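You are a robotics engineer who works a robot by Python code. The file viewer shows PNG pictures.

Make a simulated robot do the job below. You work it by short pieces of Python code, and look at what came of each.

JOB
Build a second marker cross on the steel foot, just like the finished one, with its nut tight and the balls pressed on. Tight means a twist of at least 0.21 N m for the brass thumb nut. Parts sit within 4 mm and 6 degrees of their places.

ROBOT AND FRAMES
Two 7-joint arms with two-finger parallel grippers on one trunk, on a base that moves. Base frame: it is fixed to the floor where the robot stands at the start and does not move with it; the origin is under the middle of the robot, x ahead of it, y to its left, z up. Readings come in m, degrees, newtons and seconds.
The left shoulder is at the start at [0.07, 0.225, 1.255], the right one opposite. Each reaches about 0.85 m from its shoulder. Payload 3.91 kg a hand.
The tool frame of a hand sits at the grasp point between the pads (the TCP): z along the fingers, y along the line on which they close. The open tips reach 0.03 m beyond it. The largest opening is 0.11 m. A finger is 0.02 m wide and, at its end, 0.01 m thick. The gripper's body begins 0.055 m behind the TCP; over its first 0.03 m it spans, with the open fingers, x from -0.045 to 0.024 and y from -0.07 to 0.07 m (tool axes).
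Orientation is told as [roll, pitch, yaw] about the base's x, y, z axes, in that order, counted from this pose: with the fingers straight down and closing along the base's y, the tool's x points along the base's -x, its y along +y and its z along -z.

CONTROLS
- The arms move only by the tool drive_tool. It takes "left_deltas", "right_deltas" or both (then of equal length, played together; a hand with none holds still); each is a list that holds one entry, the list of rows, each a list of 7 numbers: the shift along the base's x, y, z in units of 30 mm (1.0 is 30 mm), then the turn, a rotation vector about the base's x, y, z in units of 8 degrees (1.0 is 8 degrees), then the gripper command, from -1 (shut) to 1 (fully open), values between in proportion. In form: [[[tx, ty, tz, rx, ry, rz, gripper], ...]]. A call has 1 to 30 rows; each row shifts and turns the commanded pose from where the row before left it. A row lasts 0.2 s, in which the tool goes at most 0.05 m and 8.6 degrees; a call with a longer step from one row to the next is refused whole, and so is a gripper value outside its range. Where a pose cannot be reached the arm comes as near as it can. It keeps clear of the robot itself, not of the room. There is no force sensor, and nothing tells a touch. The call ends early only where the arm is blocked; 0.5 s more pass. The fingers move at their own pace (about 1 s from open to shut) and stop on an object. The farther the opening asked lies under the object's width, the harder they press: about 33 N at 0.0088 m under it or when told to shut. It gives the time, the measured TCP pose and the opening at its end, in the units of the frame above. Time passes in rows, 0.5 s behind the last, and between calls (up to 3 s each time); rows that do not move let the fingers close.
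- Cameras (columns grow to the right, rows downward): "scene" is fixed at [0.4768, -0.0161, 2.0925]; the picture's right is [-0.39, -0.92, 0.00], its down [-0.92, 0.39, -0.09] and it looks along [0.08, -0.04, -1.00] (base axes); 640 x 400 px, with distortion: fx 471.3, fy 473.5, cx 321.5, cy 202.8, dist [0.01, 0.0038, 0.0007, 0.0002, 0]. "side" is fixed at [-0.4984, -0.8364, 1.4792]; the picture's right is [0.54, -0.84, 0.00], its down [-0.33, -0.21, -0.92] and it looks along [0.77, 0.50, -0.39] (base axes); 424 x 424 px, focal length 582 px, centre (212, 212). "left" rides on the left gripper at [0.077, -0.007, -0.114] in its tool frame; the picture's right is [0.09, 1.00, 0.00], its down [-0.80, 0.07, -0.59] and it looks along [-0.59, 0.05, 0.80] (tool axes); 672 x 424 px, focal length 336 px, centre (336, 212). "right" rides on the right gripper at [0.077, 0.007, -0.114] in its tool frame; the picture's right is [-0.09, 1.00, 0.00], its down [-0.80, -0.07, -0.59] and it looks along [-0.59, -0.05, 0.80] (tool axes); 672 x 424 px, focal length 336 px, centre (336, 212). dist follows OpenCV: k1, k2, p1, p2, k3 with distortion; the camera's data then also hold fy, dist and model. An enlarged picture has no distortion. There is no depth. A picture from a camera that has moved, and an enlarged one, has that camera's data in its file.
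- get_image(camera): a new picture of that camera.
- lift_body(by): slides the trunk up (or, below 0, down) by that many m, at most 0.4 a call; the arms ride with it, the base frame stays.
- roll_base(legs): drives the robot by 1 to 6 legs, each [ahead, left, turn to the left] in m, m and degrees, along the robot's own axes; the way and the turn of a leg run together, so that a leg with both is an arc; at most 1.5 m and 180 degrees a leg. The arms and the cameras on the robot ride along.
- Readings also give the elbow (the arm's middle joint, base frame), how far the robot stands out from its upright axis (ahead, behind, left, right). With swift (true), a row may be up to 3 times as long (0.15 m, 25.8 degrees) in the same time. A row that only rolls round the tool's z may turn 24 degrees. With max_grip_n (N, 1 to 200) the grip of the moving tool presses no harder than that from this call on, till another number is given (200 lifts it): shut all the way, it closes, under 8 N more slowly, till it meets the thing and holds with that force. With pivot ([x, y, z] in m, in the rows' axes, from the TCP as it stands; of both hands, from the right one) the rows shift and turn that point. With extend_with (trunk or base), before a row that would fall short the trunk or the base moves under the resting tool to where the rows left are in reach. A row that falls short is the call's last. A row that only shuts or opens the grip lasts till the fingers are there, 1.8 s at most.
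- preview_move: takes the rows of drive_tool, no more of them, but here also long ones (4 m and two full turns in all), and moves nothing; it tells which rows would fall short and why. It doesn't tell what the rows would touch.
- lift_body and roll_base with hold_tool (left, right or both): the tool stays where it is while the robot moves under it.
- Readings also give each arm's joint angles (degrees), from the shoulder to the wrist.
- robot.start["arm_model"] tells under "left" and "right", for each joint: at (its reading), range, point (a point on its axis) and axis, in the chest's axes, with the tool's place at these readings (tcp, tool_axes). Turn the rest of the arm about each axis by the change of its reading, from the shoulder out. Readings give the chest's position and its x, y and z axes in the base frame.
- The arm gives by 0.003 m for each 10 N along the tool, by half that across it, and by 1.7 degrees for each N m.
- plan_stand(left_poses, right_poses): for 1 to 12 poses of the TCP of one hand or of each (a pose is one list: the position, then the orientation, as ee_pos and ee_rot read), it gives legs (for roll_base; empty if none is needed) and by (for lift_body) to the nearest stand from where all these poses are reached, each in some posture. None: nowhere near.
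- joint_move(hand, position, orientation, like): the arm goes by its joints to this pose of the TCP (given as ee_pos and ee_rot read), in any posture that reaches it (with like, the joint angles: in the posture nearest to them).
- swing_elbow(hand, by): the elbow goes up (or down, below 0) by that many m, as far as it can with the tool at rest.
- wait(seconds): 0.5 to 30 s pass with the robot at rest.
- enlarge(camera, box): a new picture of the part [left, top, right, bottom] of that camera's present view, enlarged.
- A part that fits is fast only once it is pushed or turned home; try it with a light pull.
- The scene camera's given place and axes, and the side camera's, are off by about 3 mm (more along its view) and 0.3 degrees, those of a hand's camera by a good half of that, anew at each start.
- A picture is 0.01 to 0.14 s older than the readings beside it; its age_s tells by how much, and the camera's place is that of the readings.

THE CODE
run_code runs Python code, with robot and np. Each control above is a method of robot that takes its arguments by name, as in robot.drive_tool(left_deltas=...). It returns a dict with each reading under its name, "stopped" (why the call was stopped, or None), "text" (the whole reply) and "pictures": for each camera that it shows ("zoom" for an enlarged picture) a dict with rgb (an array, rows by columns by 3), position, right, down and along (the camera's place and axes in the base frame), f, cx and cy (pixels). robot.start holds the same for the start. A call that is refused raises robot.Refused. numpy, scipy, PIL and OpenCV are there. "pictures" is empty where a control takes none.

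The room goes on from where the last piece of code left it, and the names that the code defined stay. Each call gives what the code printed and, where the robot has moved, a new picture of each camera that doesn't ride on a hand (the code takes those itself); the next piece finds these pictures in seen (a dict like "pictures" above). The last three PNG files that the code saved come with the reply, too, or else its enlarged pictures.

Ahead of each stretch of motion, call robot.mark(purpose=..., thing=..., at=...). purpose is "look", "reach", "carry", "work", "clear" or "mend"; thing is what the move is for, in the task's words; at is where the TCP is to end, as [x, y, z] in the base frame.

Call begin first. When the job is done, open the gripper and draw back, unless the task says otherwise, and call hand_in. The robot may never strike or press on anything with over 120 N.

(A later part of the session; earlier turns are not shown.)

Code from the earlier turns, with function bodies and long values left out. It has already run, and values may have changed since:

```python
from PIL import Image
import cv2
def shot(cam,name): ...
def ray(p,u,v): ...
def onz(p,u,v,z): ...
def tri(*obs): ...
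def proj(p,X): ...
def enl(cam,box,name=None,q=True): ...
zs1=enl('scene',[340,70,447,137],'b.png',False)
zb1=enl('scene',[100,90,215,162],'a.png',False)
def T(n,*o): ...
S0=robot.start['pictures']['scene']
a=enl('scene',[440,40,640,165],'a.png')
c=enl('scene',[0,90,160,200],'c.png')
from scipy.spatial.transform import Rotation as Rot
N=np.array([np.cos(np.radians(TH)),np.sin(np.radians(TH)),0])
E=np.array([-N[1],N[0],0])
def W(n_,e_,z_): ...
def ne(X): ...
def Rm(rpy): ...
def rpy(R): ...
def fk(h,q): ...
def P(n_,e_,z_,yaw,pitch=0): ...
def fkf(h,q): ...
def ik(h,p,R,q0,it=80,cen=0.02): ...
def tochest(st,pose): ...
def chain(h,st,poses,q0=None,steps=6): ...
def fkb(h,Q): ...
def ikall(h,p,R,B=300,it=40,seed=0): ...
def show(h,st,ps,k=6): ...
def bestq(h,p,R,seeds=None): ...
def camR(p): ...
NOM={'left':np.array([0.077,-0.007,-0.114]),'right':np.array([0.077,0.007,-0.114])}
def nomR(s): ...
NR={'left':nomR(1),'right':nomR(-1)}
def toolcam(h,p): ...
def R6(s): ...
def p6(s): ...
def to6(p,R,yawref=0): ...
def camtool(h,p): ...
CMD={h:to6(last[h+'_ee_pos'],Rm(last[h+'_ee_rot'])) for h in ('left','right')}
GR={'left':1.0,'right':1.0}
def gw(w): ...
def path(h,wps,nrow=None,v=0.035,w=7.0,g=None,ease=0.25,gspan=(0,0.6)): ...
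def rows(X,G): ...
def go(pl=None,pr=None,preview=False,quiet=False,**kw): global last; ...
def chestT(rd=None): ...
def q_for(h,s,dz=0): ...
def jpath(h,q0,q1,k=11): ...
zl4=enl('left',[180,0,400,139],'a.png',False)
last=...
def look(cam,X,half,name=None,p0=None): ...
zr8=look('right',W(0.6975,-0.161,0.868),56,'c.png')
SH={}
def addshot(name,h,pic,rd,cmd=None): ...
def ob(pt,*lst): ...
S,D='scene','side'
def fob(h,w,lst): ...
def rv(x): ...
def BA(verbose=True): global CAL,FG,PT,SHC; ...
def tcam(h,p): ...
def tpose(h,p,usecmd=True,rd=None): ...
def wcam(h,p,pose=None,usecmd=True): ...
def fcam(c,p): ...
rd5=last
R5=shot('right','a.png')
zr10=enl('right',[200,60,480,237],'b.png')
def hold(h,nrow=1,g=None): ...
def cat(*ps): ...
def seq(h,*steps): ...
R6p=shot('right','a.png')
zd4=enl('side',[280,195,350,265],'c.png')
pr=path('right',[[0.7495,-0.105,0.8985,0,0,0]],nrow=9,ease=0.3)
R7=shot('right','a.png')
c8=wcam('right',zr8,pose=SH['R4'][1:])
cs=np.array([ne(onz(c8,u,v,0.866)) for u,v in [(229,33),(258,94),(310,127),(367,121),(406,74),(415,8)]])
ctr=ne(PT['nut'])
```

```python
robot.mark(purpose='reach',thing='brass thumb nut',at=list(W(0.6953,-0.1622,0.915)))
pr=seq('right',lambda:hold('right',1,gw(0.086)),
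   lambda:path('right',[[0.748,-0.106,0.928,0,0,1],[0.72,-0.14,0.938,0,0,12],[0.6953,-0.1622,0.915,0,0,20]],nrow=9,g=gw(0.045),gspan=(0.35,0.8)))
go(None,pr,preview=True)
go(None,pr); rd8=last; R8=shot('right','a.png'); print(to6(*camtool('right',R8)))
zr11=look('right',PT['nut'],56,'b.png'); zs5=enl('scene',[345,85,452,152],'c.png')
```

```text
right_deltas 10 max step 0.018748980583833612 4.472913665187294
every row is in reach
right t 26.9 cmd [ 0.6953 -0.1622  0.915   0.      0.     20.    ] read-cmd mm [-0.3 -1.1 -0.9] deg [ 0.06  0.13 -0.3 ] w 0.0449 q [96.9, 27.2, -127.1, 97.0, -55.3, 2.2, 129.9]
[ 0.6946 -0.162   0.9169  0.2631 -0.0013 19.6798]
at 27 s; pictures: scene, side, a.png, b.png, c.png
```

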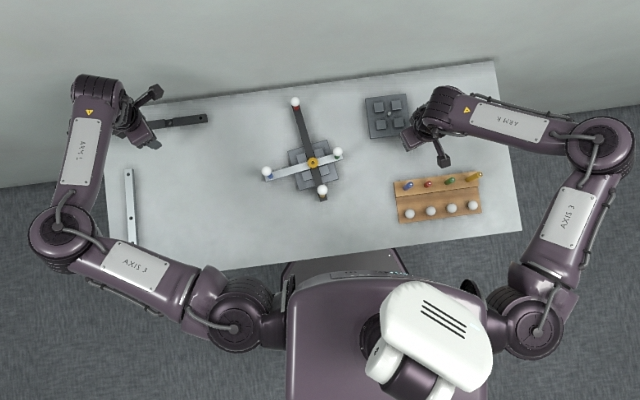

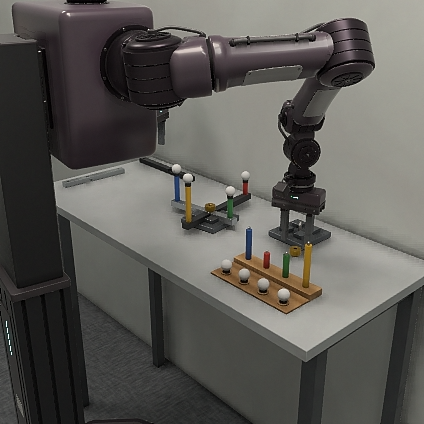

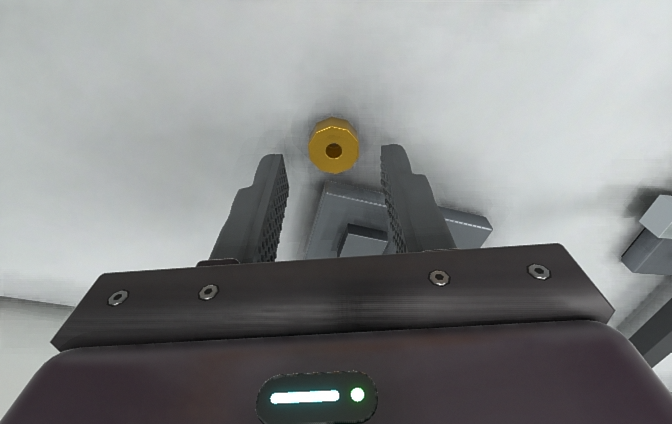

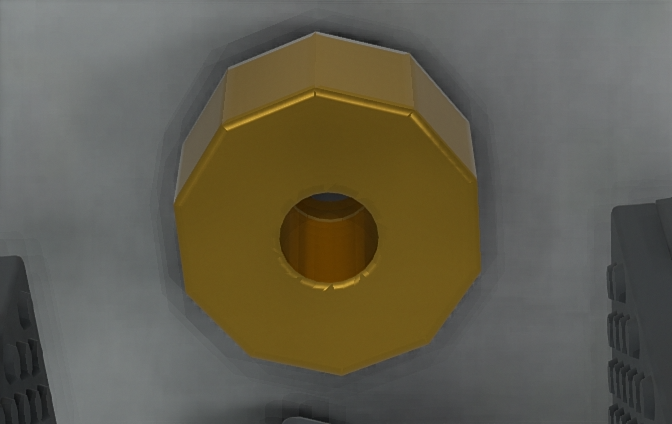

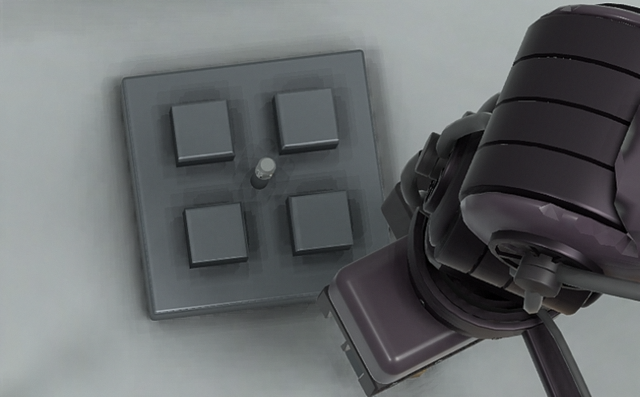

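```python
addshot('R8','right',R8,rd8,CMD['right']); ob('nut',('R8',zr11,329,238))
fob('right',0.0449,[(zr11,23,256),(None,0,0),(zr11,611,206),(None,0,0)])
sol=BA(2); print('nut',ne(PT['nut']))
tc=tcam('right',zr11)
print('nut in tool',onz(tc,329,238,0.9153-PT['nut'][2]))
print(np.array([onz(tc,u,v,0.9153-PT['nut'][2]+0.0004) for u,v in [(174,204),(185,289),(250,356),(342,376),(432,344),(481,270),(477,180)]]))
sc=fcam('scene',zs5)
for nm,uv,z in [('stud',(266,166),.891),('fl',(122,78),.865),('fr',(364,49),.865),('nl',(152,313),.865)]: print(nm,ne(onz(sc,*uv,z)))
sc=fcam('scene',zs1)
for nm,uv,z in [('stud',(309,157),.891),('fl',(165,74),.865),('fr',(404,44),.865),('nl',(197,306),.865)]: print(nm,ne(onz(sc,*uv,z)))
```

```text
rms 0.39913446017971543 finger 0.407261305685957 [0.0006 0.0291 0.0096]
scene [ 0.5  1.6 -2.5] [-0.1   0.03 -0.13] sd [2.2 2.3 1.4] [0.11 0.1  0.05]
side [-1.5  0.5  2.6] [-0.15  0.04  0.19] sd [1.7 2.2 2. ] [0.09 0.06 0.1 ]
left [-3.   0.6  2.4] [-0.02  0.04 -0.06] sd [0.3 0.3 0.9] [0.08 0.08 0.06]
right [1.3 0.9 0.4] [0.06 0.06 0.15] sd [0.4 0.2 0.9] [0.08 0.07 0.06]
nut [ 0.6955 -0.1621  0.8665]
nut in tool [-0.0007  0.0001  0.0488]
[[ 0.0036 -0.0132  0.0492]
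 [-0.0047 -0.0133  0.0492]
 [-0.0121 -0.0083  0.0492]
 [-0.015  -0.      0.0492]
 [-0.0124  0.0085  0.0492]
 [-0.0052  0.0134  0.0492]
 [ 0.0035  0.0135  0.0492]]
stud [ 0.776  -0.1053  0.891 ]
fl [ 0.8309 -0.0515  0.865 ]
fr [ 0.8304 -0.1613  0.865 ]
nl [ 0.7229 -0.0504  0.865 ]
stud [ 0.8188 -0.1173  0.891 ]
fl [ 0.8726 -0.0632  0.865 ]
fr [ 0.8728 -0.172   0.865 ]
nl [ 0.7653 -0.0631  0.865 ]
at 27 s; pictures: none, as the robot has not moved
```

```python
pr=seq('right',lambda:path('right',[[0.696,-0.162,0.8837,0,0,20.3]],nrow=4),lambda:hold('right',1),lambda:hold('right',1,-1))
robot.mark(purpose='reach',thing='brass thumb nut',at=list(p6(pr[0][-1])))
go(None,pr); R9=shot('right','a.png'); zr12=look('right',PT['nut'],56,'b.png')
for p,uv,z in [(a,(208,261),0),(c,(398,306),0),(a,(0,87),.85),(c,(640,45),.85)]: print(z,ne(onz(fcam('scene',p),*uv,z)))
c3=wcam('left',zl4,pose=SH['L3'][1:])
for uv,z in [((447,0),.866),((364,169),.866),((245,424),.866),((275,118),.866),((146,424),.866),((347,82),.858)]: print(uv,ne(onz(c3,*uv,z)))
for uv in [(59,218),(557,153)]: print(ne(onz(fcam('scene',zb1),*uv,0.866)))
```

```text
right t 29.4 cmd [ 0.696  -0.162   0.8837  0.      0.     20.3   ] read-cmd mm [-0.2 -1.3  1.2] deg [-0.  0.  0.] w 0.0252 q [90.8, 26.3, -125.9, 92.3, -54.4, -0.7, 126.5]
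0 [ 0.9012 -0.7769  0.    ]
0 [0.8916 1.0399 0.    ]
0.85 [ 0.8943 -0.2638  0.85  ]
0.85 [0.8897 0.4688 0.85  ]
(447, 0) [0.823  0.4525 0.866 ]
(364, 169) [0.8233 0.4851 0.866 ]
(245, 424) [0.8227 0.5466 0.866 ]
(275, 118) [0.842  0.4856 0.866 ]
(146, 424) [0.8421 0.5579 0.866 ]
(347, 82) [0.833  0.4746 0.858 ]
[0.8318 0.6297 0.866 ]
[0.8332 0.3899 0.866 ]
at 29 s; pictures: scene, side, a.png, b.png
```

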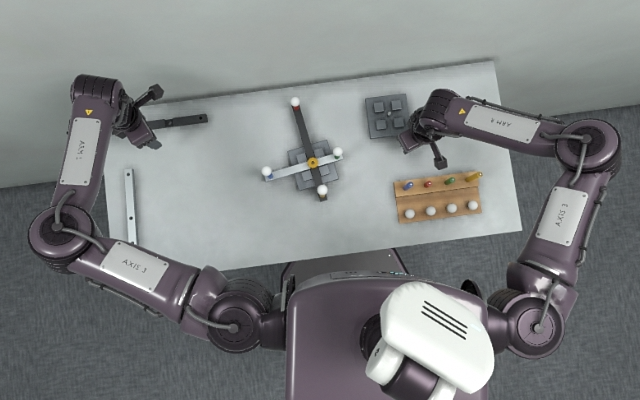

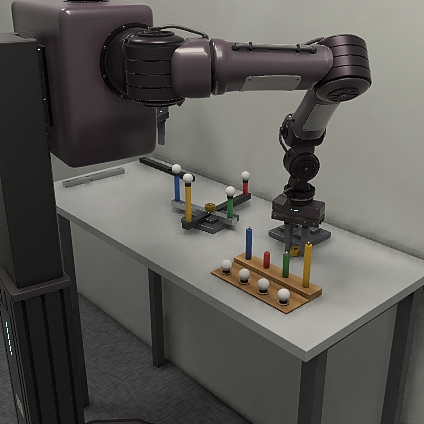

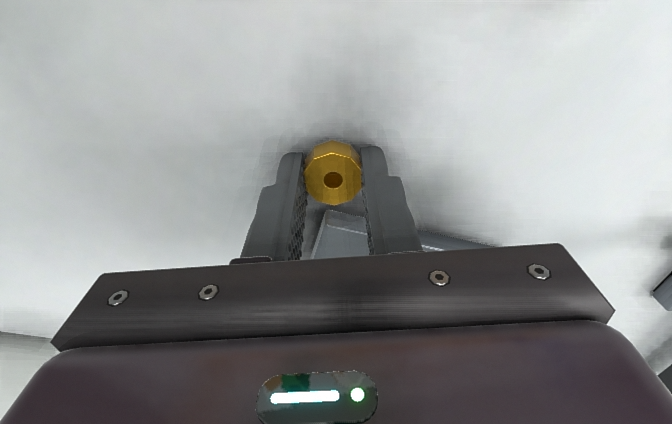

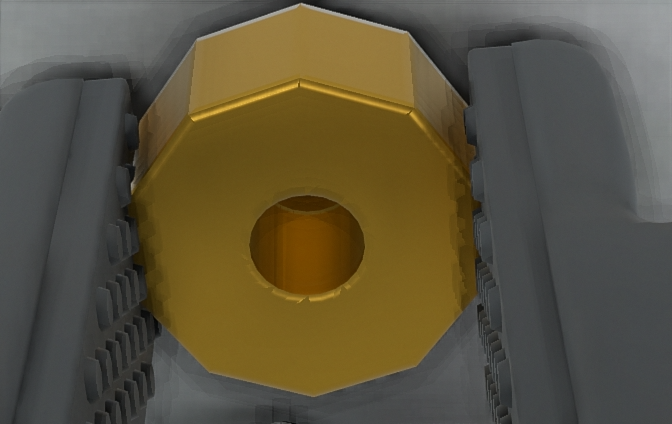

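```python
print('j5 housing',[ne(onz(fcam('scene',S0),97,75,z)) for z in (1.2,1.25)])
NUT_T=onz(tcam('right',zr12),307,246,0.8842-0.8665); print('nut in tool',NUT_T)
pr=path('right',[[0.698,-0.168,0.925,0,0,40],[0.715,-0.24,0.975,0,0,95],[0.73,-0.32,0.985,0,0,160]],nrow=21,ease=0.15)
go(None,pr,preview=True)
pl=path('left',[[0.808,0.521,0.935,0,0,-264],[0.8126,0.525,0.905,0,0,-269.7]],nrow=7)
go(pl,None,preview=True)
robot.mark(purpose='carry',thing='brass thumb nut',at=list(p6(pr[0][-1])))
go(None,pr)
robot.mark(purpose='reach',thing='black bar',at=list(W(0.8126,0.525,0.8812)))
go(pl,None); rd10=last; L10=shot('left','a.png'); print(to6(*camtool('left',L10),-270))
zl6=look('left',W(0.833,0.487,0.86),90,'b.png')
```

```text
j5 housing [array([0.8414, 0.5055, 1.2   ]), array([0.8202, 0.4836, 1.25  ])]
nut in tool [-0.     -0.0001  0.0177]
right_deltas 21 max step 0.014594617597177601 7.823200000000023
every row is in reach
left_deltas 7 max step 0.020432540467616337 4.7820087984566815
every row is in reach
right t 33.9 cmd [  0.73   -0.32    0.985   0.      0.    160.   ] read-cmd mm [1.  0.9 0.5] deg [-0.08  0.35 -0.1 ] w 0.0 q [104.6, 44.5, -126.3, 89.1, -64.3, 10.7, -34.9]
left t 36.3 cmd [   0.8126    0.525     0.905     0.        0.     -269.7   ] read-cmd mm [-0.3  0.9  1.2] deg [-0.   0.1  0. ] w 0.07 q [90.1, 61.8, -127.7, 59.6, -56.2, 18.0, -167.7]
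[   0.812     0.525     0.9062   -0.027     0.0035 -269.6906]
at 36 s; pictures: scene, side, a.png, b.png
```

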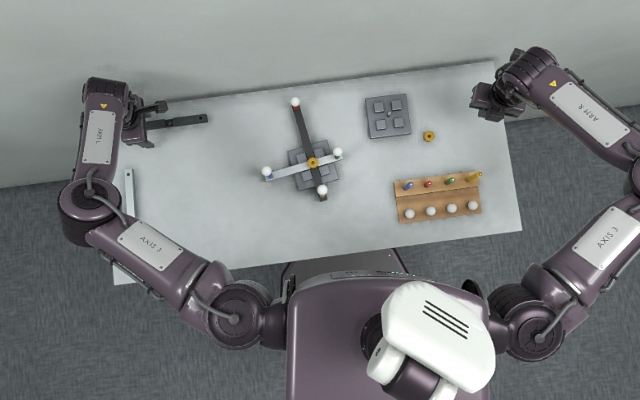

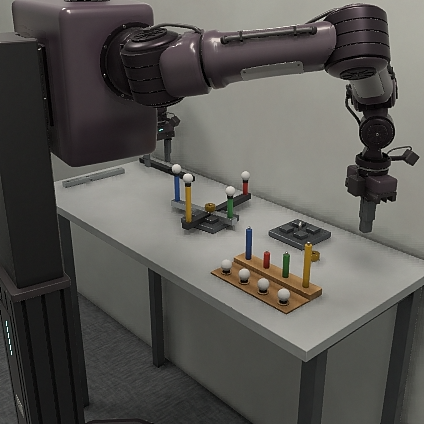

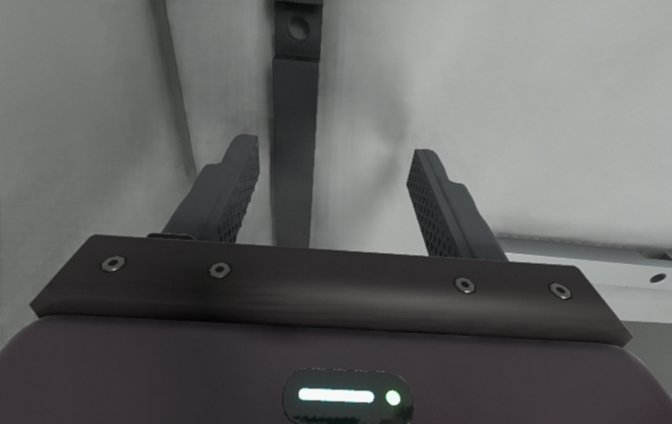

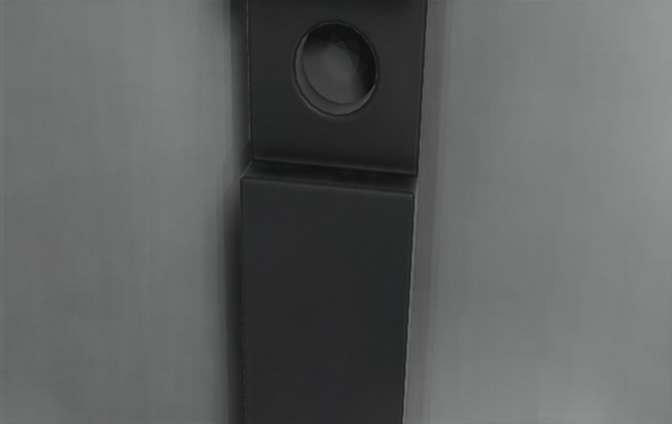

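```python
zs6=enl('scene',[405,121,452,151],'a.png'); zd5=enl('side',[296,236,336,276],'b.png'); R10=shot('right','c.png')
print(ne(onz(fcam('scene',S0),428,136,0.866)))
print(last['text'])
```

```text
[ 0.7085 -0.2027  0.866 ]
time_s: 36.3
left_ee_pos: [0.9248, 0.2849, 0.9062]
left_ee_rot: [0.1, 0.0, 74.5]
left_gripper_width: 0.07
left_joint angles: [90.1, 61.8, -127.7, 59.6, -56.2, 18.0, -167.7]
left_elbow: [0.6679, 0.3134, 1.3174]
right_ee_pos: [0.6164, -0.506, 0.9853]
right_ee_rot: [0.3, -0.3, 144.0]
right_gripper_width: 0.0
right_joint angles: [104.4, 44.4, -126.4, 89.1, -64.1, 10.5, -34.7]
right_elbow: [0.3526, -0.5354, 1.3723]
left joints allow a turn about the tool's z of: [10.0, -360.0]
trunk travel left (down, up): [-0.82, 0.12]
robot x, y, heading: [0.2595, -0.0288, -24.6]
stands out: [0.622, 0.265, 0.608, 0.502]
chest position: [0.2674, -0.0299, 1.3248]
chest axes: [[0.9096, -0.4154, -0.0043], [0.4154, 0.9096, -0.0009], [0.0043, -0.001, 1.0]]
at 36 s; pictures: a.png, b.png, c.png
```

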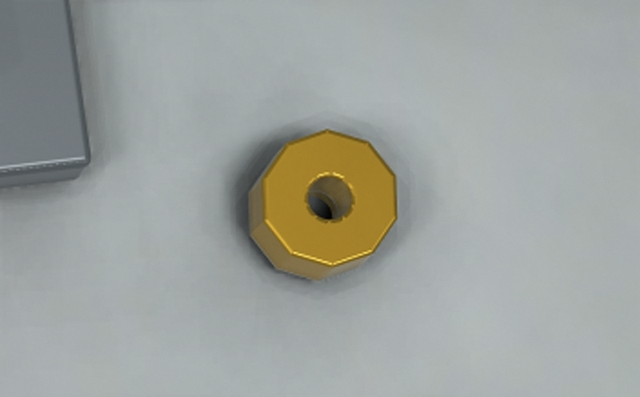

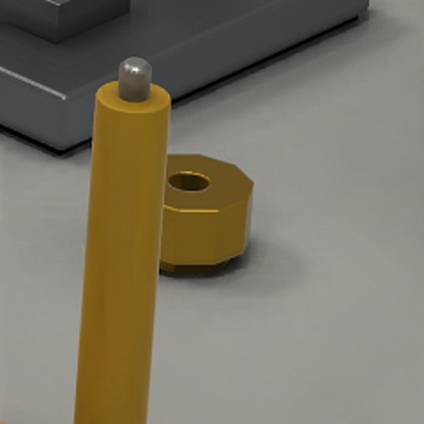

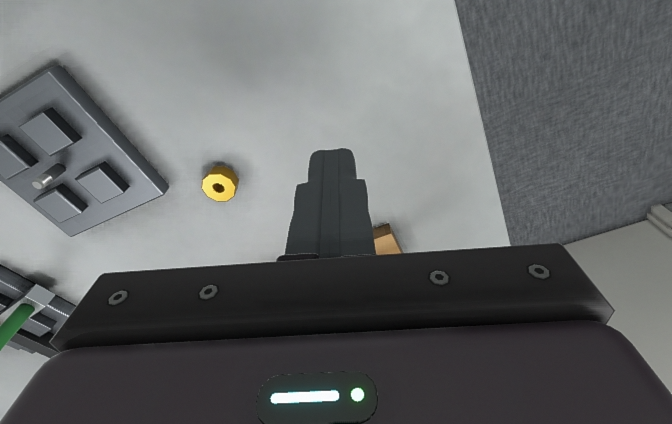

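```python
addshot('L10','left',L10,rd10,CMD['left']); ob('kC',('L10',zl6,336,68)); ob('kN',('L10',zl6,415,192))
addshot('R10','right',R10,rd10,CMD['right'])
zr13=look('right',W(0.7085,-0.2027,0.866),56,'b.png'); zr14=look('right',W(0.776,-0.105,0.88),100,'c.png')
sol=BA(2); print(ne(PT['kC']),ne(PT['kN']))
wc=wcam('left',zl6,pose=SH['L10'][1:])
for uv,z in [((336,68),.858),((241,178),.866),((415,192),.866),((245,424),.866),((403,424),.866)]: print(ne(onz(wc,*uv,z)))
```

```text
rms 0.3995474397566934 finger 0.4078079864486553 [0.0006 0.0291 0.0096]
scene [ 0.5  1.6 -2.5] [-0.1   0.03 -0.14] sd [2.2 2.3 1.4] [0.11 0.1  0.05]
side [-1.4  0.5  2.6] [-0.15  0.04  0.19] sd [1.7 2.2 2. ] [0.09 0.06 0.1 ]
left [-3.   0.6  2.4] [-0.02  0.04 -0.06] sd [0.3 0.3 0.9] [0.08 0.08 0.06]
right [1.3 0.9 0.4] [0.06 0.06 0.15] sd [0.4 0.2 0.9] [0.08 0.07 0.06]
[0.833  0.4749 0.8573] [0.8231 0.4851 0.8669]
[0.8329 0.4748 0.858 ]
[0.8426 0.4857 0.866 ]
[0.823  0.4853 0.866 ]
[0.8426 0.5147 0.866 ]
[0.8227 0.5129 0.866 ]
at 36 s; pictures: b.png, c.png
```

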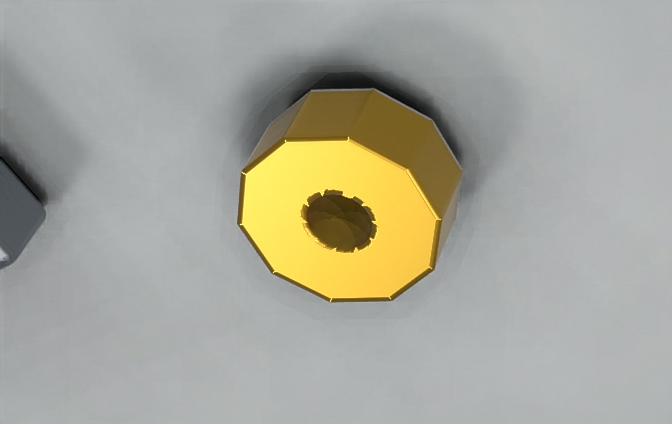

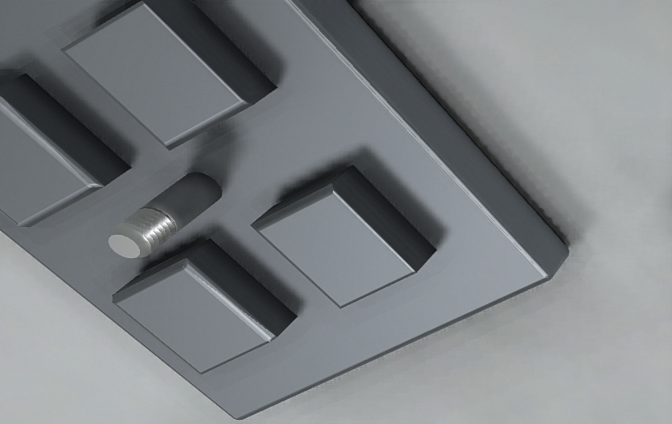

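```python
pl=seq('left',lambda:path('left',[[0.8128,0.5245,0.8798,0,0,-269.7]],nrow=4),lambda:hold('left',1),lambda:hold('left',1,-1),lambda:hold('left',1))
go(pl,None); L11=shot('left','a.png'); zl7=enl('left',[246,10,446,136],'b.png')
robot.mark(purpose='carry',thing='black bar',at=list(W(0.776,-0.056,0.925)))
pl=path('left',[[0.808,0.523,0.893,0,0,-269.7]],nrow=3); go(pl,None)
zl8=enl('left',[246,10,446,136],'c.png')
```

```text
left t 38.8 cmd [   0.8128    0.5245    0.8798    0.        0.     -269.7   ] read-cmd mm [-0.1  0.4  0.4] deg [-0.1  0.2  0.1] w 0.0193 q [85.2, 59.2, -127.3, 55.9, -52.5, 19.6, -166.6]
left t 40.0 cmd [   0.808    0.523    0.893    0.       0.    -269.7  ] read-cmd mm [-0.   2.   0.3] deg [-0.1  0.2  0.1] w 0.0193 q [88.0, 61.6, -127.2, 59.3, -54.6, 17.9, -167.1]
at 40 s; pictures: scene, side, a.png, b.png, c.png
```

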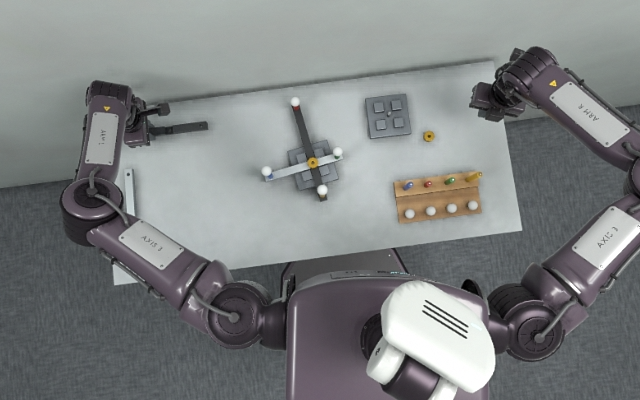

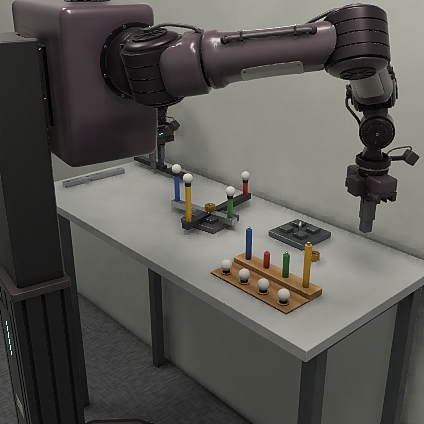

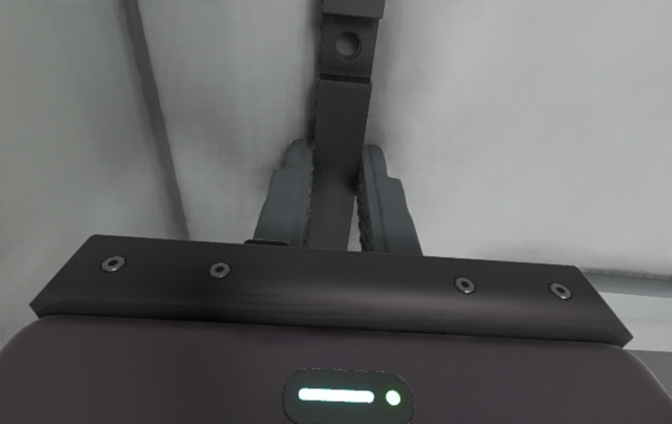

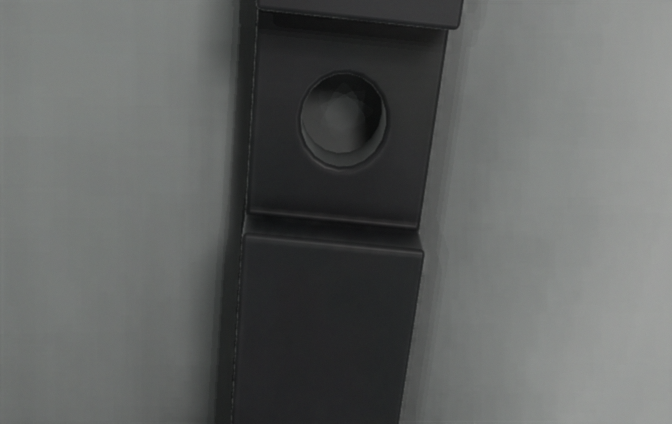

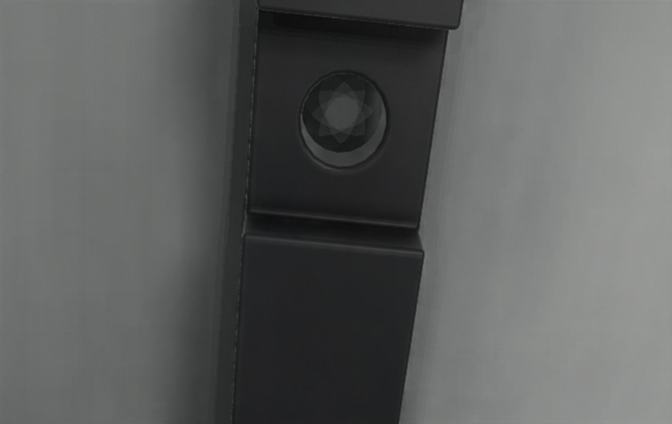

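```python
tc=tcam('left',zl8)
KH=onz(tc,344,119,0.0223); print('hole in tool',KH)
for uv in [(244,234),(424,251),(234,424),(400,424),(258,9),(459,28)]: print(onz(tc,*uv,0.0143))
STUD=W(0.776,-0.1054,0.891)
def tcp_for(pt_world,pt_tool,ang,z=None):
    s=np.r_[0,0,0,ang]; t=ne(pt_world-R6(s)@pt_tool)
    if z is not None: t[2]=z
    return np.r_[t,ang]
tg=tcp_for(STUD,KH,[0,0,-270.4],0.928); print(tg)
pl=path('left',[[0.778,0.45,0.935,0,0,-270],[0.765,0.27,0.95,0,0,-270],[0.77,0.06,0.95,0,0,-270.4],tg],nrow=26,ease=0.25)
go(pl,None,preview=True)
go(pl,None); rd12=last; L12=shot('left','a.png'); print(to6(*camtool('left',L12),-270))
zl9=enl('left',[246,10,446,136],'b.png'); zd6=enl('side',[262,190,332,260],'c.png')
```

```text
hole in tool [0.0508 0.0002 0.0223]
[ 0.04   -0.0097  0.0143]
[0.04   0.0099 0.0143]
[ 0.0182 -0.0096  0.0143]
[0.0199 0.0101 0.0143]
[ 0.061  -0.0095  0.0143]
[0.0612 0.0101 0.0143]
[   0.7765   -0.0546    0.928     0.        0.     -270.4   ]
left_deltas 26 max step 0.03150122937296388 0.08672584361103357
every row is in reach
left t 45.7 cmd [   0.7765   -0.0546    0.928     0.        0.     -270.4   ] read-cmd mm [-0.5 -0.6 -0.2] deg [ 0.1 -0.  -0.1] w 0.0193 q [84.7, -0.1, -110.4, 61.3, -69.4, 4.6, -108.5]
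[   0.7755   -0.0558    0.9292    0.0758   -0.0867 -270.5244]
at 46 s; pictures: scene, side, a.png, b.png, c.png
```

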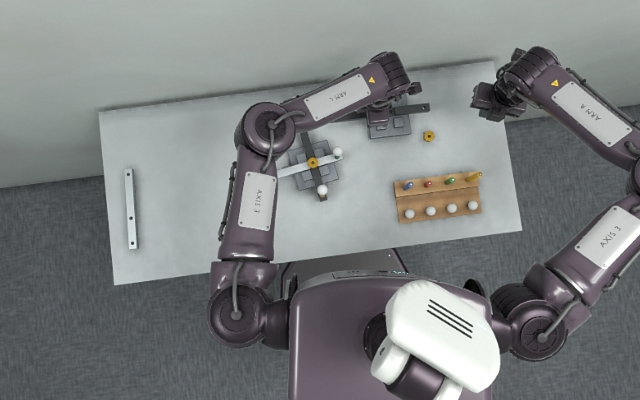

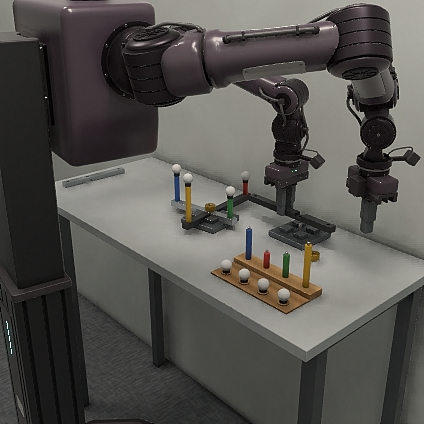

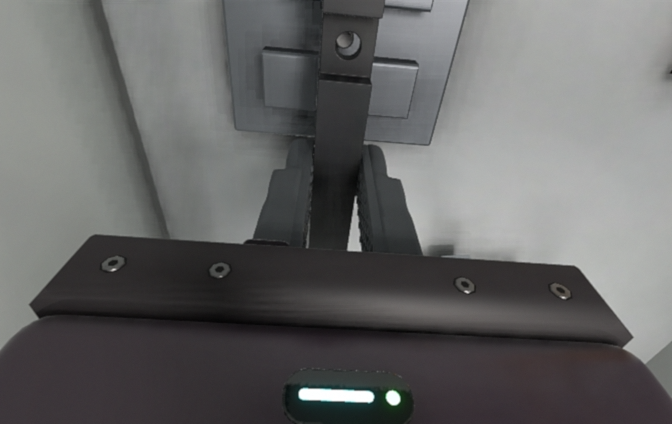

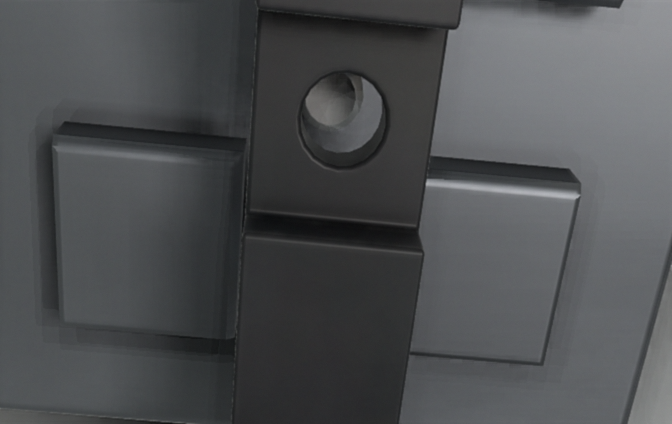

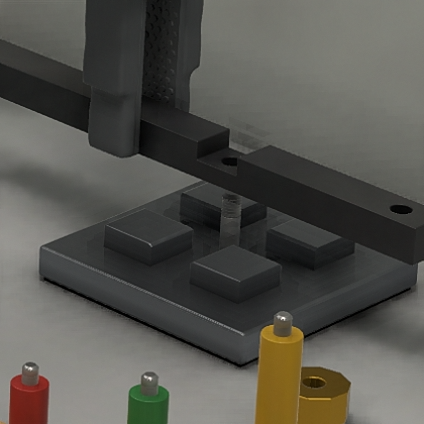

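```python
def crop(p,box,name,k=4,gain=1.0):
    im=np.clip(p['rgb'][box[1]:box[3],box[0]:box[2]].astype(float)*gain,0,255).astype(np.uint8)
    im=cv2.resize(im,None,fx=k,fy=k,interpolation=cv2.INTER_CUBIC); Image.fromarray(im).save(name)
zl10=enl('left',[292,8,404,79],'a.png')
tc=tcam('left',zl9)
print('stud',onz(tc,331,101,0.0373))
B=np.array([onz(tc,*uv,0.0523) for uv in [(52,141),(62,322),(582,187),(544,365)]]); print(B)
print('mid y',B[:,1].mean(),'yaw',np.degrees(np.arctan2((B[2]-B[0])[0],(B[2]-B[0])[1])),np.degrees(np.arctan2((B[3]-B[1])[0],(B[3]-B[1])[1])))
tc=tcam('left',L12)
print([onz(tc,*uv,0.063) for uv in [(235,129),(430,145)]])
```

```text
stud [ 0.05   -0.0008  0.0373]
[[ 0.0394 -0.0369  0.0523]
 [ 0.015  -0.0365  0.0523]
 [ 0.04    0.035   0.0523]
 [ 0.0149  0.0352  0.0523]]
mid y -0.0007889697973722225 yaw 0.46743097777408904 -0.11778199402999136
[array([-0.0032, -0.0549,  0.063 ]), array([-0.003 ,  0.0536,  0.063 ])]
at 46 s; pictures: a.png
```

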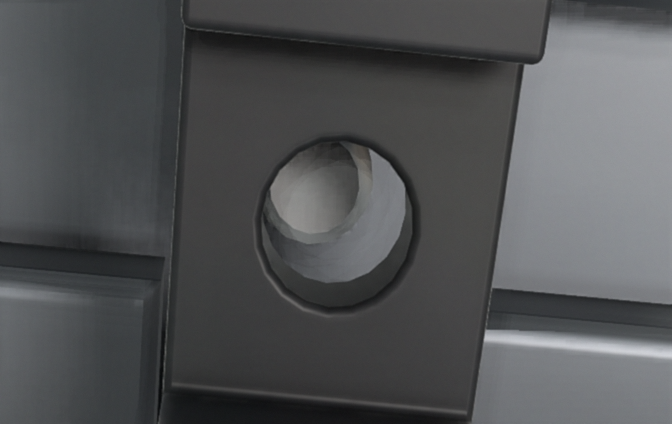

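```python
tc=tcam('left',zl10); print(onz(tc,314,188,0.0373),onz(tc,338,224,0.0223))
t0=CMD['left']+[0.001,0.0005,0,0,0,0]
def at(s,z): s=np.array(s,float).copy(); s[2]=z; return s
robot.mark(purpose='carry',thing='black bar',at=list(p6(at(t0,0.895))))
pl=seq('left',lambda:path('left',[at(t0,0.9245)],nrow=2),lambda:path('left',[at(t0,0.895)],nrow=9,ease=0.2))
go(pl,None); L13=shot('left','a.png'); print(to6(*camtool('left',L13),-270))
zl11=enl('left',[246,10,446,136],'b.png'); zd7=enl('side',[262,190,332,260],'c.png')
```

```text
[ 0.0501 -0.0009  0.0373] [0.0507 0.0002 0.0223]
left t 48.9 cmd [   0.7775   -0.0541    0.895     0.        0.     -270.4   ] read-cmd mm [ 0.2 -0.4  1.3] deg [-0.  -0.1 -0.1] w 0.0193 q [81.3, -1.7, -112.5, 57.1, -66.2, 4.1, -110.3]
[   0.7764   -0.055     0.8964   -0.072    -0.1019 -270.4763]
at 49 s; pictures: scene, side, a.png, b.png, c.png
```

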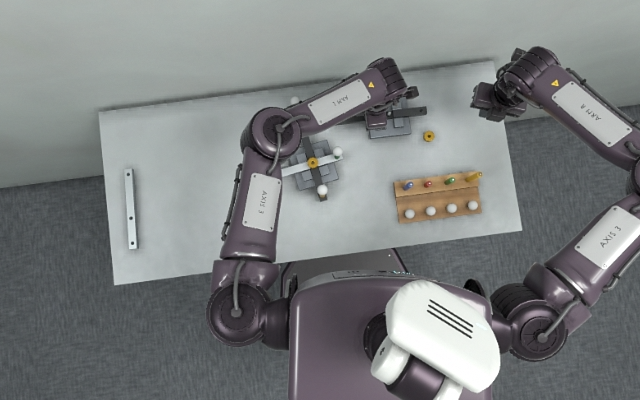

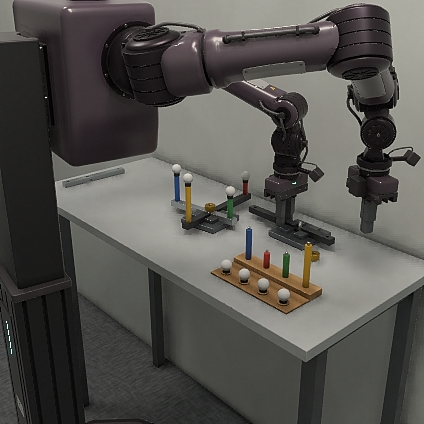

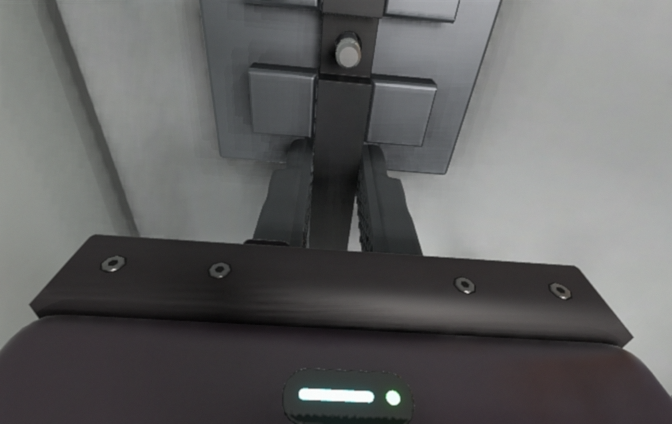

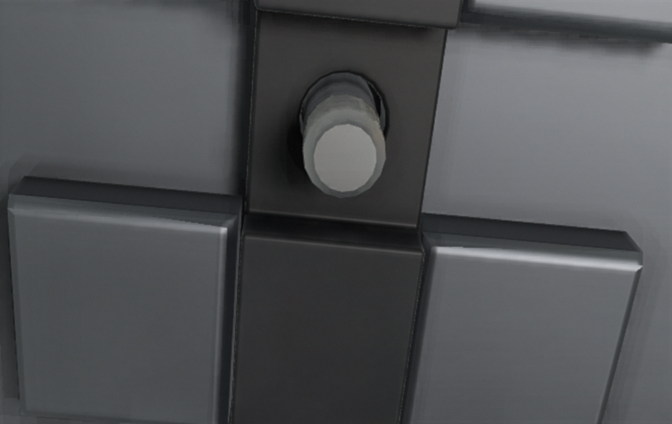

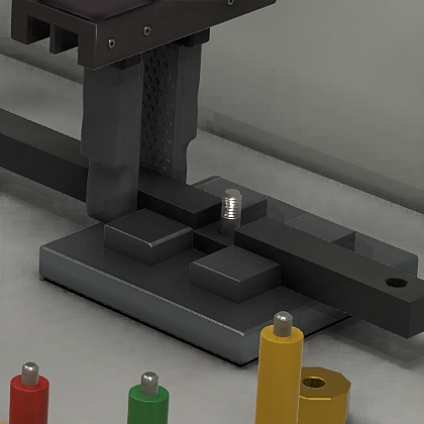

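```python
robot.mark(purpose='clear',thing='black bar',at=list(p6(at(CMD['left'],0.93))))
pl=seq('left',lambda:hold('left',1,gw(0.04)),lambda:path('left',[at(CMD['left'],0.93)+[0,0.002,0,0,0,6]],nrow=3,ease=0.3))
go(pl,None)
pl=path('left',[[0.765,0.04,0.99,0,0,-218],[0.75,0.25,1.0,0,0,-145],[0.69,0.48,0.985,0,0,-65],[0.648,0.585,0.945,0,0,-20]],nrow=30,ease=0.045,g=gw(0.045))
go(pl,None,preview=True)
robot.mark(purpose='reach',thing='silver bar',at=list(W(0.642,0.5955,0.88)))
go(pl,None); rd14=last; L14=shot('left','a.png'); print(to6(*camtool('left',L14),0))
zl12=look('left',PT['sC'],80,'b.png'); zs7=enl('scene',[310,80,450,168],'c.png')
```

```text
left t 50.6 cmd [   0.7775   -0.0521    0.93      0.        0.     -264.4   ] read-cmd mm [-2.2  1.4 -0.8] deg [ 0.01 -0.1  -0.2 ] w 0.0405 q [84.3, 1.2, -108.9, 62.2, -70.3, 3.4, -103.2]
left_deltas 30 max step 0.0261982653513526 8.503608247422724
every row is in reach
left t 57.6 cmd [  0.648   0.585   0.945   0.      0.    -20.   ] read-cmd mm [-0.1  1.  -0.1] deg [-0.28  0.1  -0.3 ] w 0.0445 q [91.0, 99.1, -112.2, 88.2, -68.8, 0.7, 67.7]
[  0.6481   0.5855   0.9453  -0.3038   0.2052 -20.2971]
at 58 s; pictures: scene, side, a.png, b.png, c.png
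```

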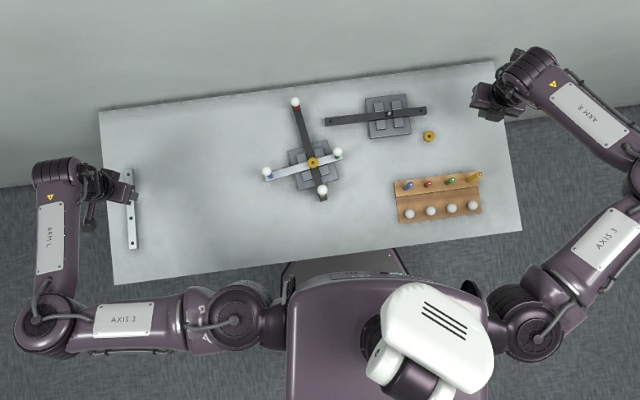

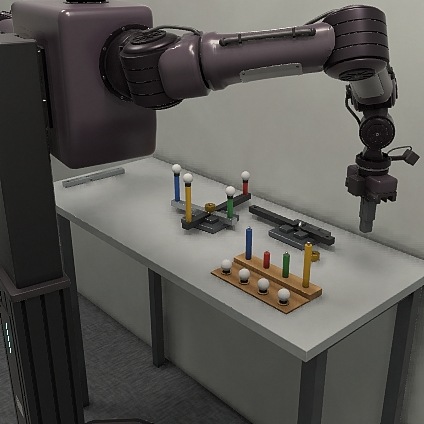

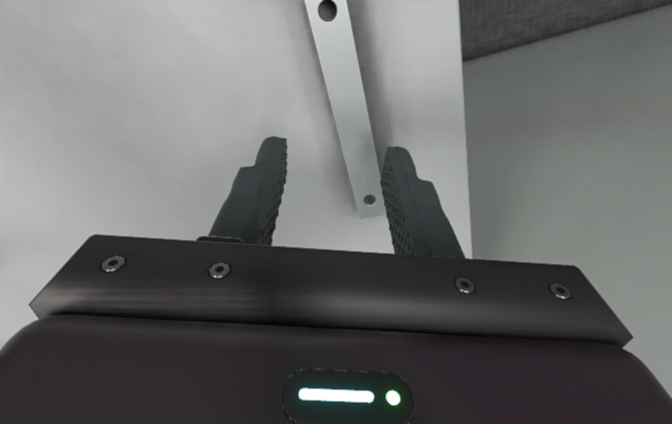

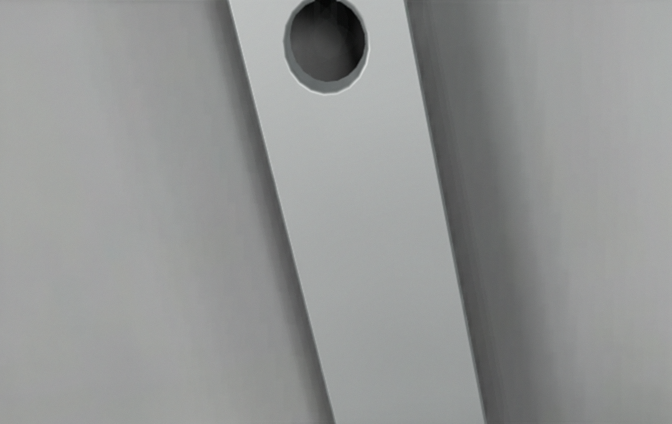

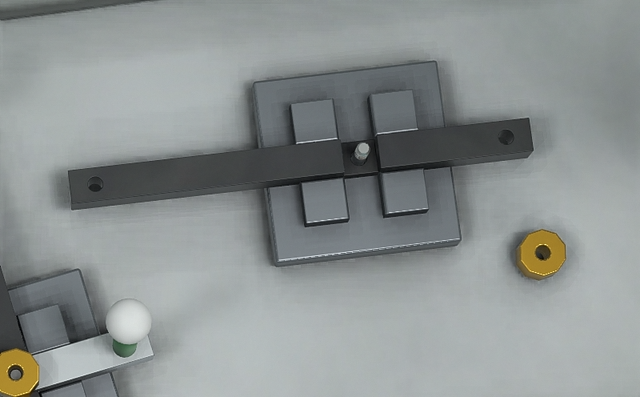

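```python
addshot('L14','left',L14,rd14,CMD['left']); ob('sC',('L14',zl12,326,44)); ob('sL',('L14',L14,369.5,200))
ob('stud2',(S,zs7,363,149),('R10',zr14,124,245)); ob('nut2',(S,zs6,330,197),(D,zd5,189,182),('R10',zr13,339,221))
ob('F2nr',(S,zs7,461,240),('R10',zr14,549,278)); ob('F2nl',(S,zs7,275,261),('R10',zr14,238,421))
sol=BA(2)
for k in ('sC','sL','sS','stud2','nut2','F2nr','F2nl'): print(k,ne(PT[k]))
wc=wcam('left',zl12,pose=SH['L14'][1:])
ed=np.array([ne(onz(wc,*uv,0.866)) for uv in [(229,0),(335,424),(404,0),(485,424),(326,44)]]); print(ed)
for uv in [(95,184),(506,137)]: print('black hole',ne(onz(fcam('scene',zs7),*uv,0.8815)))
d=ne(PT['sL']-PT['sS']); ys=np.degrees(np.arctan2(d[1],d[0])); print(ys)
sg=np.r_[ed[4,:2]+0.0505*d[:2]/np.linalg.norm(d[:2]),0.8798,0,0,ys]; print(sg)
X=np.array([CMD['left'],at(sg,0.91),sg,at(sg,0.9),[0.66,0.55,0.93,0,0,-25],[0.70,0.47,0.945,0,0,-55],[0.75,0.37,0.955,0,0,-85],[0.76,0.2,0.955,0,0,-90],[0.76,0.05,0.955,0,0,-95],[0.745,-0.07,0.95,0,0,-130],[0.726,-0.105,0.93,0,0,-180.4],[0.726,-0.105,0.895,0,0,-180.4]])
o=go((X,np.zeros(len(X)-1)),None,preview=True)
```

```text
rms 0.40130918176554725 finger 0.40823823513305235 [0.0006 0.029  0.0096]
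scene [ 0.4  1.6 -2. ] [-0.09  0.03 -0.12] sd [2.2 2.2 1.3] [0.1  0.09 0.04]
side [-1.6  1.   3.4] [-0.12  0.05  0.21] sd [1.6 2.1 1.8] [0.08 0.06 0.09]
left [-2.9  0.6  2.3] [-0.04  0.05 -0.06] sd [0.3 0.3 0.9] [0.08 0.08 0.06]
right [1.3 0.9 0.4] [0.05 0.08 0.17] sd [0.3 0.2 0.9] [0.08 0.06 0.05]
sC [0.5925 0.5963 0.8671]
sL [0.7074 0.5933 0.8669]
sS [0.5275 0.5985 0.8668]
stud2 [ 0.7768 -0.1053  0.8914]
nut2 [ 0.7086 -0.2056  0.8667]
F2nr [ 0.7222 -0.1594  0.8651]
F2nl [ 0.7225 -0.0502  0.8646]
[[0.5858 0.5865 0.866 ]
 [0.6357 0.5851 0.866 ]
 [0.591  0.6059 0.866 ]
 [0.641  0.6046 0.866 ]
 [0.5928 0.5961 0.866 ]]
black hole [0.7778 0.0495 0.8815]
black hole [ 0.7752 -0.1905  0.8815]
-1.6739179779809252
[ 0.6433  0.5946  0.8798  0.      0.     -1.6739]
left_deltas 11 max step 0.17029386365926397 50.399999999999984
every row is in reach
at 58 s; pictures: scene, side
```

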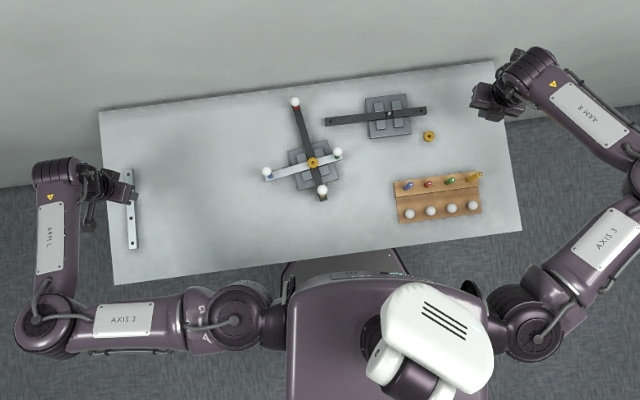

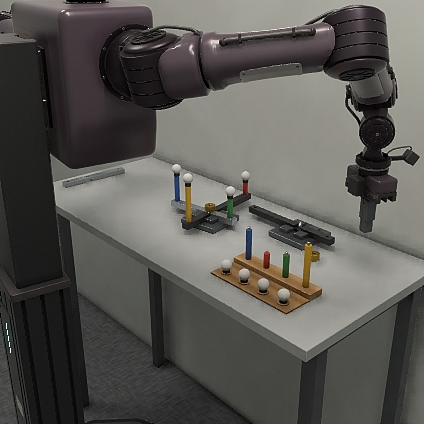

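```python
robot.mark(purpose='reach',thing='silver bar',at=list(p6(sg)))
pl=seq('left',lambda:path('left',[at(sg,0.908),sg],nrow=8),lambda:hold('left',1),lambda:hold('left',1,-1),lambda:hold('left',1))
go(pl,None); L15=shot('left','a.png'); print(to6(*camtool('left',L15),0)); zl13=enl('left',[246,10,446,136],'b.png')
robot.mark(purpose='carry',thing='silver bar',at=list(W(0.726,-0.105,0.928)))
pl=path('left',[at(sg,0.893)],nrow=3); go(pl,None)
zl14=enl('left',[246,10,446,136],'c.png')
```

```text
left t 60.6 cmd [ 0.6433  0.5946  0.8798  0.      0.     -1.6739] read-cmd mm [-0.6 -0.4  0.9] deg [-0.2  -0.09 -0.33] w 0.0194 q [84.3, 93.2, -120.5, 82.3, -53.8, 5.0, 87.4]
[ 0.6417  0.595   0.8808 -0.2253 -0.0283 -1.9336]
left t 61.7 cmd [ 0.6433  0.5946  0.893   0.      0.     -1.6739] read-cmd mm [-0.1  2.2  1.6] deg [-0.4   0.11 -0.33] w 0.0194 q [85.3, 94.8, -118.3, 83.4, -57.1, 4.2, 86.4]
at 62 s; pictures: scene, side, a.png, b.png, c.png
```

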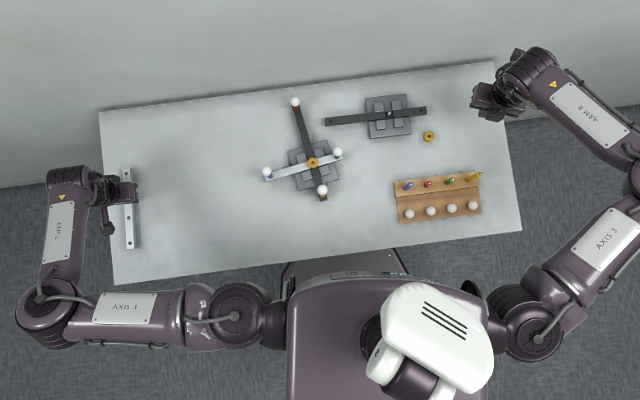

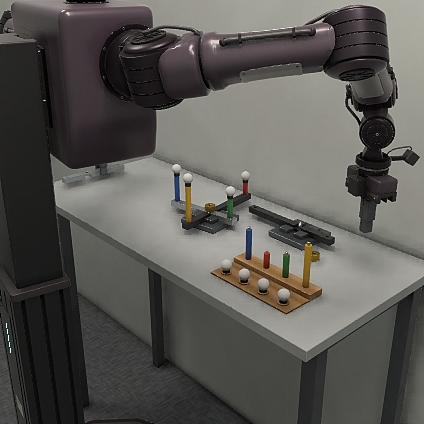

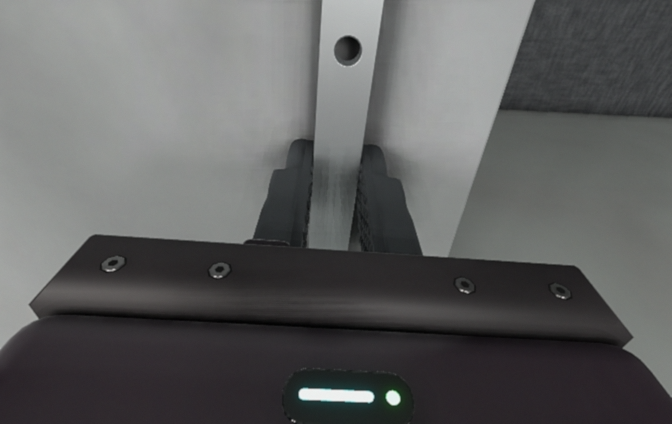

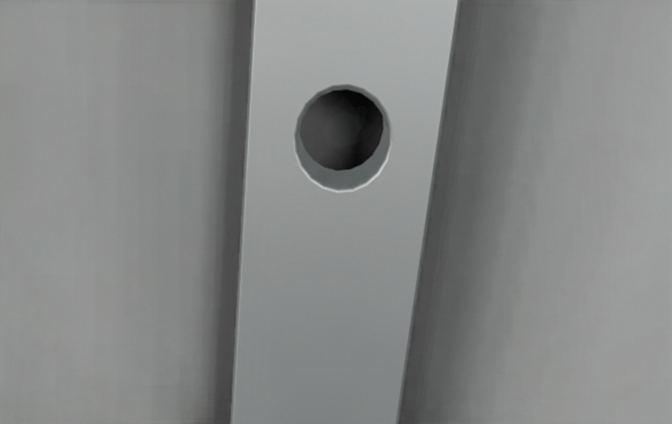

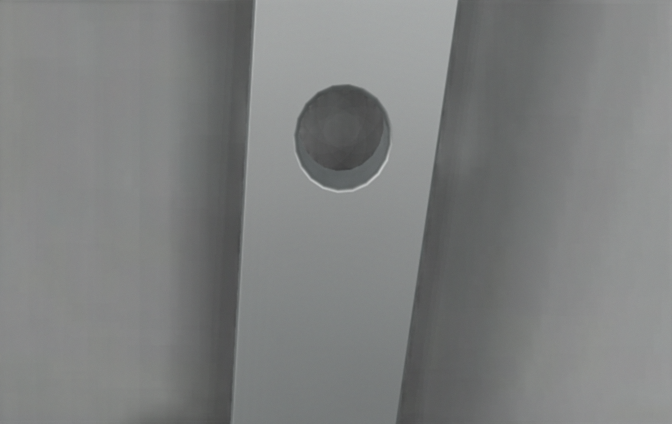

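```python
tc=tcam('left',zl14); SHo=onz(tc,343,138,0.0143); print(SHo,[onz(tc,*uv,0.0143) for uv in [(253,0),(231,424),(458,0),(398,424)]])
STUD=W(0.7765,-0.1053,0.8912)
tg=tcp_for(STUD,SHo,[0,0,-180.5],0.9265); print(tg)
OBS={k:ne(PT[k]) for k in ('refB','refG','refR','refY','pinB','pinR','pinG','pinY')}
def sweep(X,pts_tool,obs=OBS):
    best={k:9 for k in obs}; nmax=0
    Xi=np.vstack([np.linspace(a,b,4,endpoint=False) for a,b in zip(X[:-1],X[1:])]+[X[-1:]])
    for s in Xi:
        Pw=(p6(s)+pts_tool@R6(s).T); Pn=np.c_[Pw@N,Pw@E,Pw[:,2]]; nmax=max(nmax,Pn[:,0].max())
        for k,o in obs.items():
            dd=np.hypot(np.linalg.norm(Pn[:,:2]-o[:2],axis=1),np.maximum(0,Pn[:,2]-o[2]))-0.0125
            best[k]=min(best[k],dd.min())
    print('clear',{k:round(float(v),3) for k,v in best.items()},'n max',round(nmax,3))
def boxpts(x0,x1,y0,y1,z0,z1,d=0.008):
    g=[np.linspace(a,b,max(2,int((b-a)/d)+1)) for a,b in ((x0,x1),(y0,y1),(z0,z1))]
    return np.array(np.meshgrid(*g)).reshape(3,-1).T
def handpts(w):
    return np.vstack([boxpts(-0.045,0.024,-0.07,0.07,-0.11,-0.055,0.012),boxpts(0.04,0.1,-0.025,0.025,-0.14,-0.092,0.015),boxpts(-0.01,0.01,w/2,w/2+0.018,-0.055,0.03),boxpts(-0.01,0.01,-w/2-0.018,-w/2,-0.055,0.03)])
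barp=boxpts(-0.08,0.13,-0.01,0.01,0.014,0.03)
pl=path('left',[[0.665,0.55,0.93,0,0,-30],[0.72,0.46,0.945,0,0,-62],[0.755,0.35,0.955,0,0,-85],[0.76,0.2,0.955,0,0,-92],[0.76,0.04,0.955,0,0,-98]],nrow=24,ease=0.15)
pl2=seq('left',lambda:pl,lambda:path('left',[[0.752,-0.05,0.952,0,0,-122],[0.735,-0.095,0.94,0,0,-160],tg],nrow=13,ease=0.15))
pall=path('left',[[0.665,0.55,0.93,0,0,-30],[0.72,0.46,0.945,0,0,-62],[0.755,0.35,0.955,0,0,-85],[0.76,0.2,0.955,0,0,-94],[0.76,0.04,0.955,0,0,-105],[0.752,-0.05,0.952,0,0,-128],[0.735,-0.095,0.94,0,0,-162],tg],nrow=30,v=0.047,w=8.2,ease=0.1)
sweep(pall[0],np.vstack([barp,handpts(0.02)])); o=go(pall,None,preview=True)
```

```text
[ 0.0504 -0.0001  0.0143] [array([ 0.0617, -0.01  ,  0.0143]), array([ 0.0181, -0.0099,  0.0143]), array([0.0635, 0.0096, 0.0143]), array([0.0199, 0.0098, 0.0143])]
[   0.7261   -0.105     0.9265    0.        0.     -180.5   ]
clear {'refB': 0.039, 'refG': 0.036, 'refR': -0.001, 'refY': 0.085, 'pinB': 0.054, 'pinR': 0.079, 'pinG': 0.117, 'pinY': 0.14} n max 0.862
left_deltas 30 max step 0.04793142910449227 8.851636531003319
every row is in reach
at 62 s; pictures: scene, side
```

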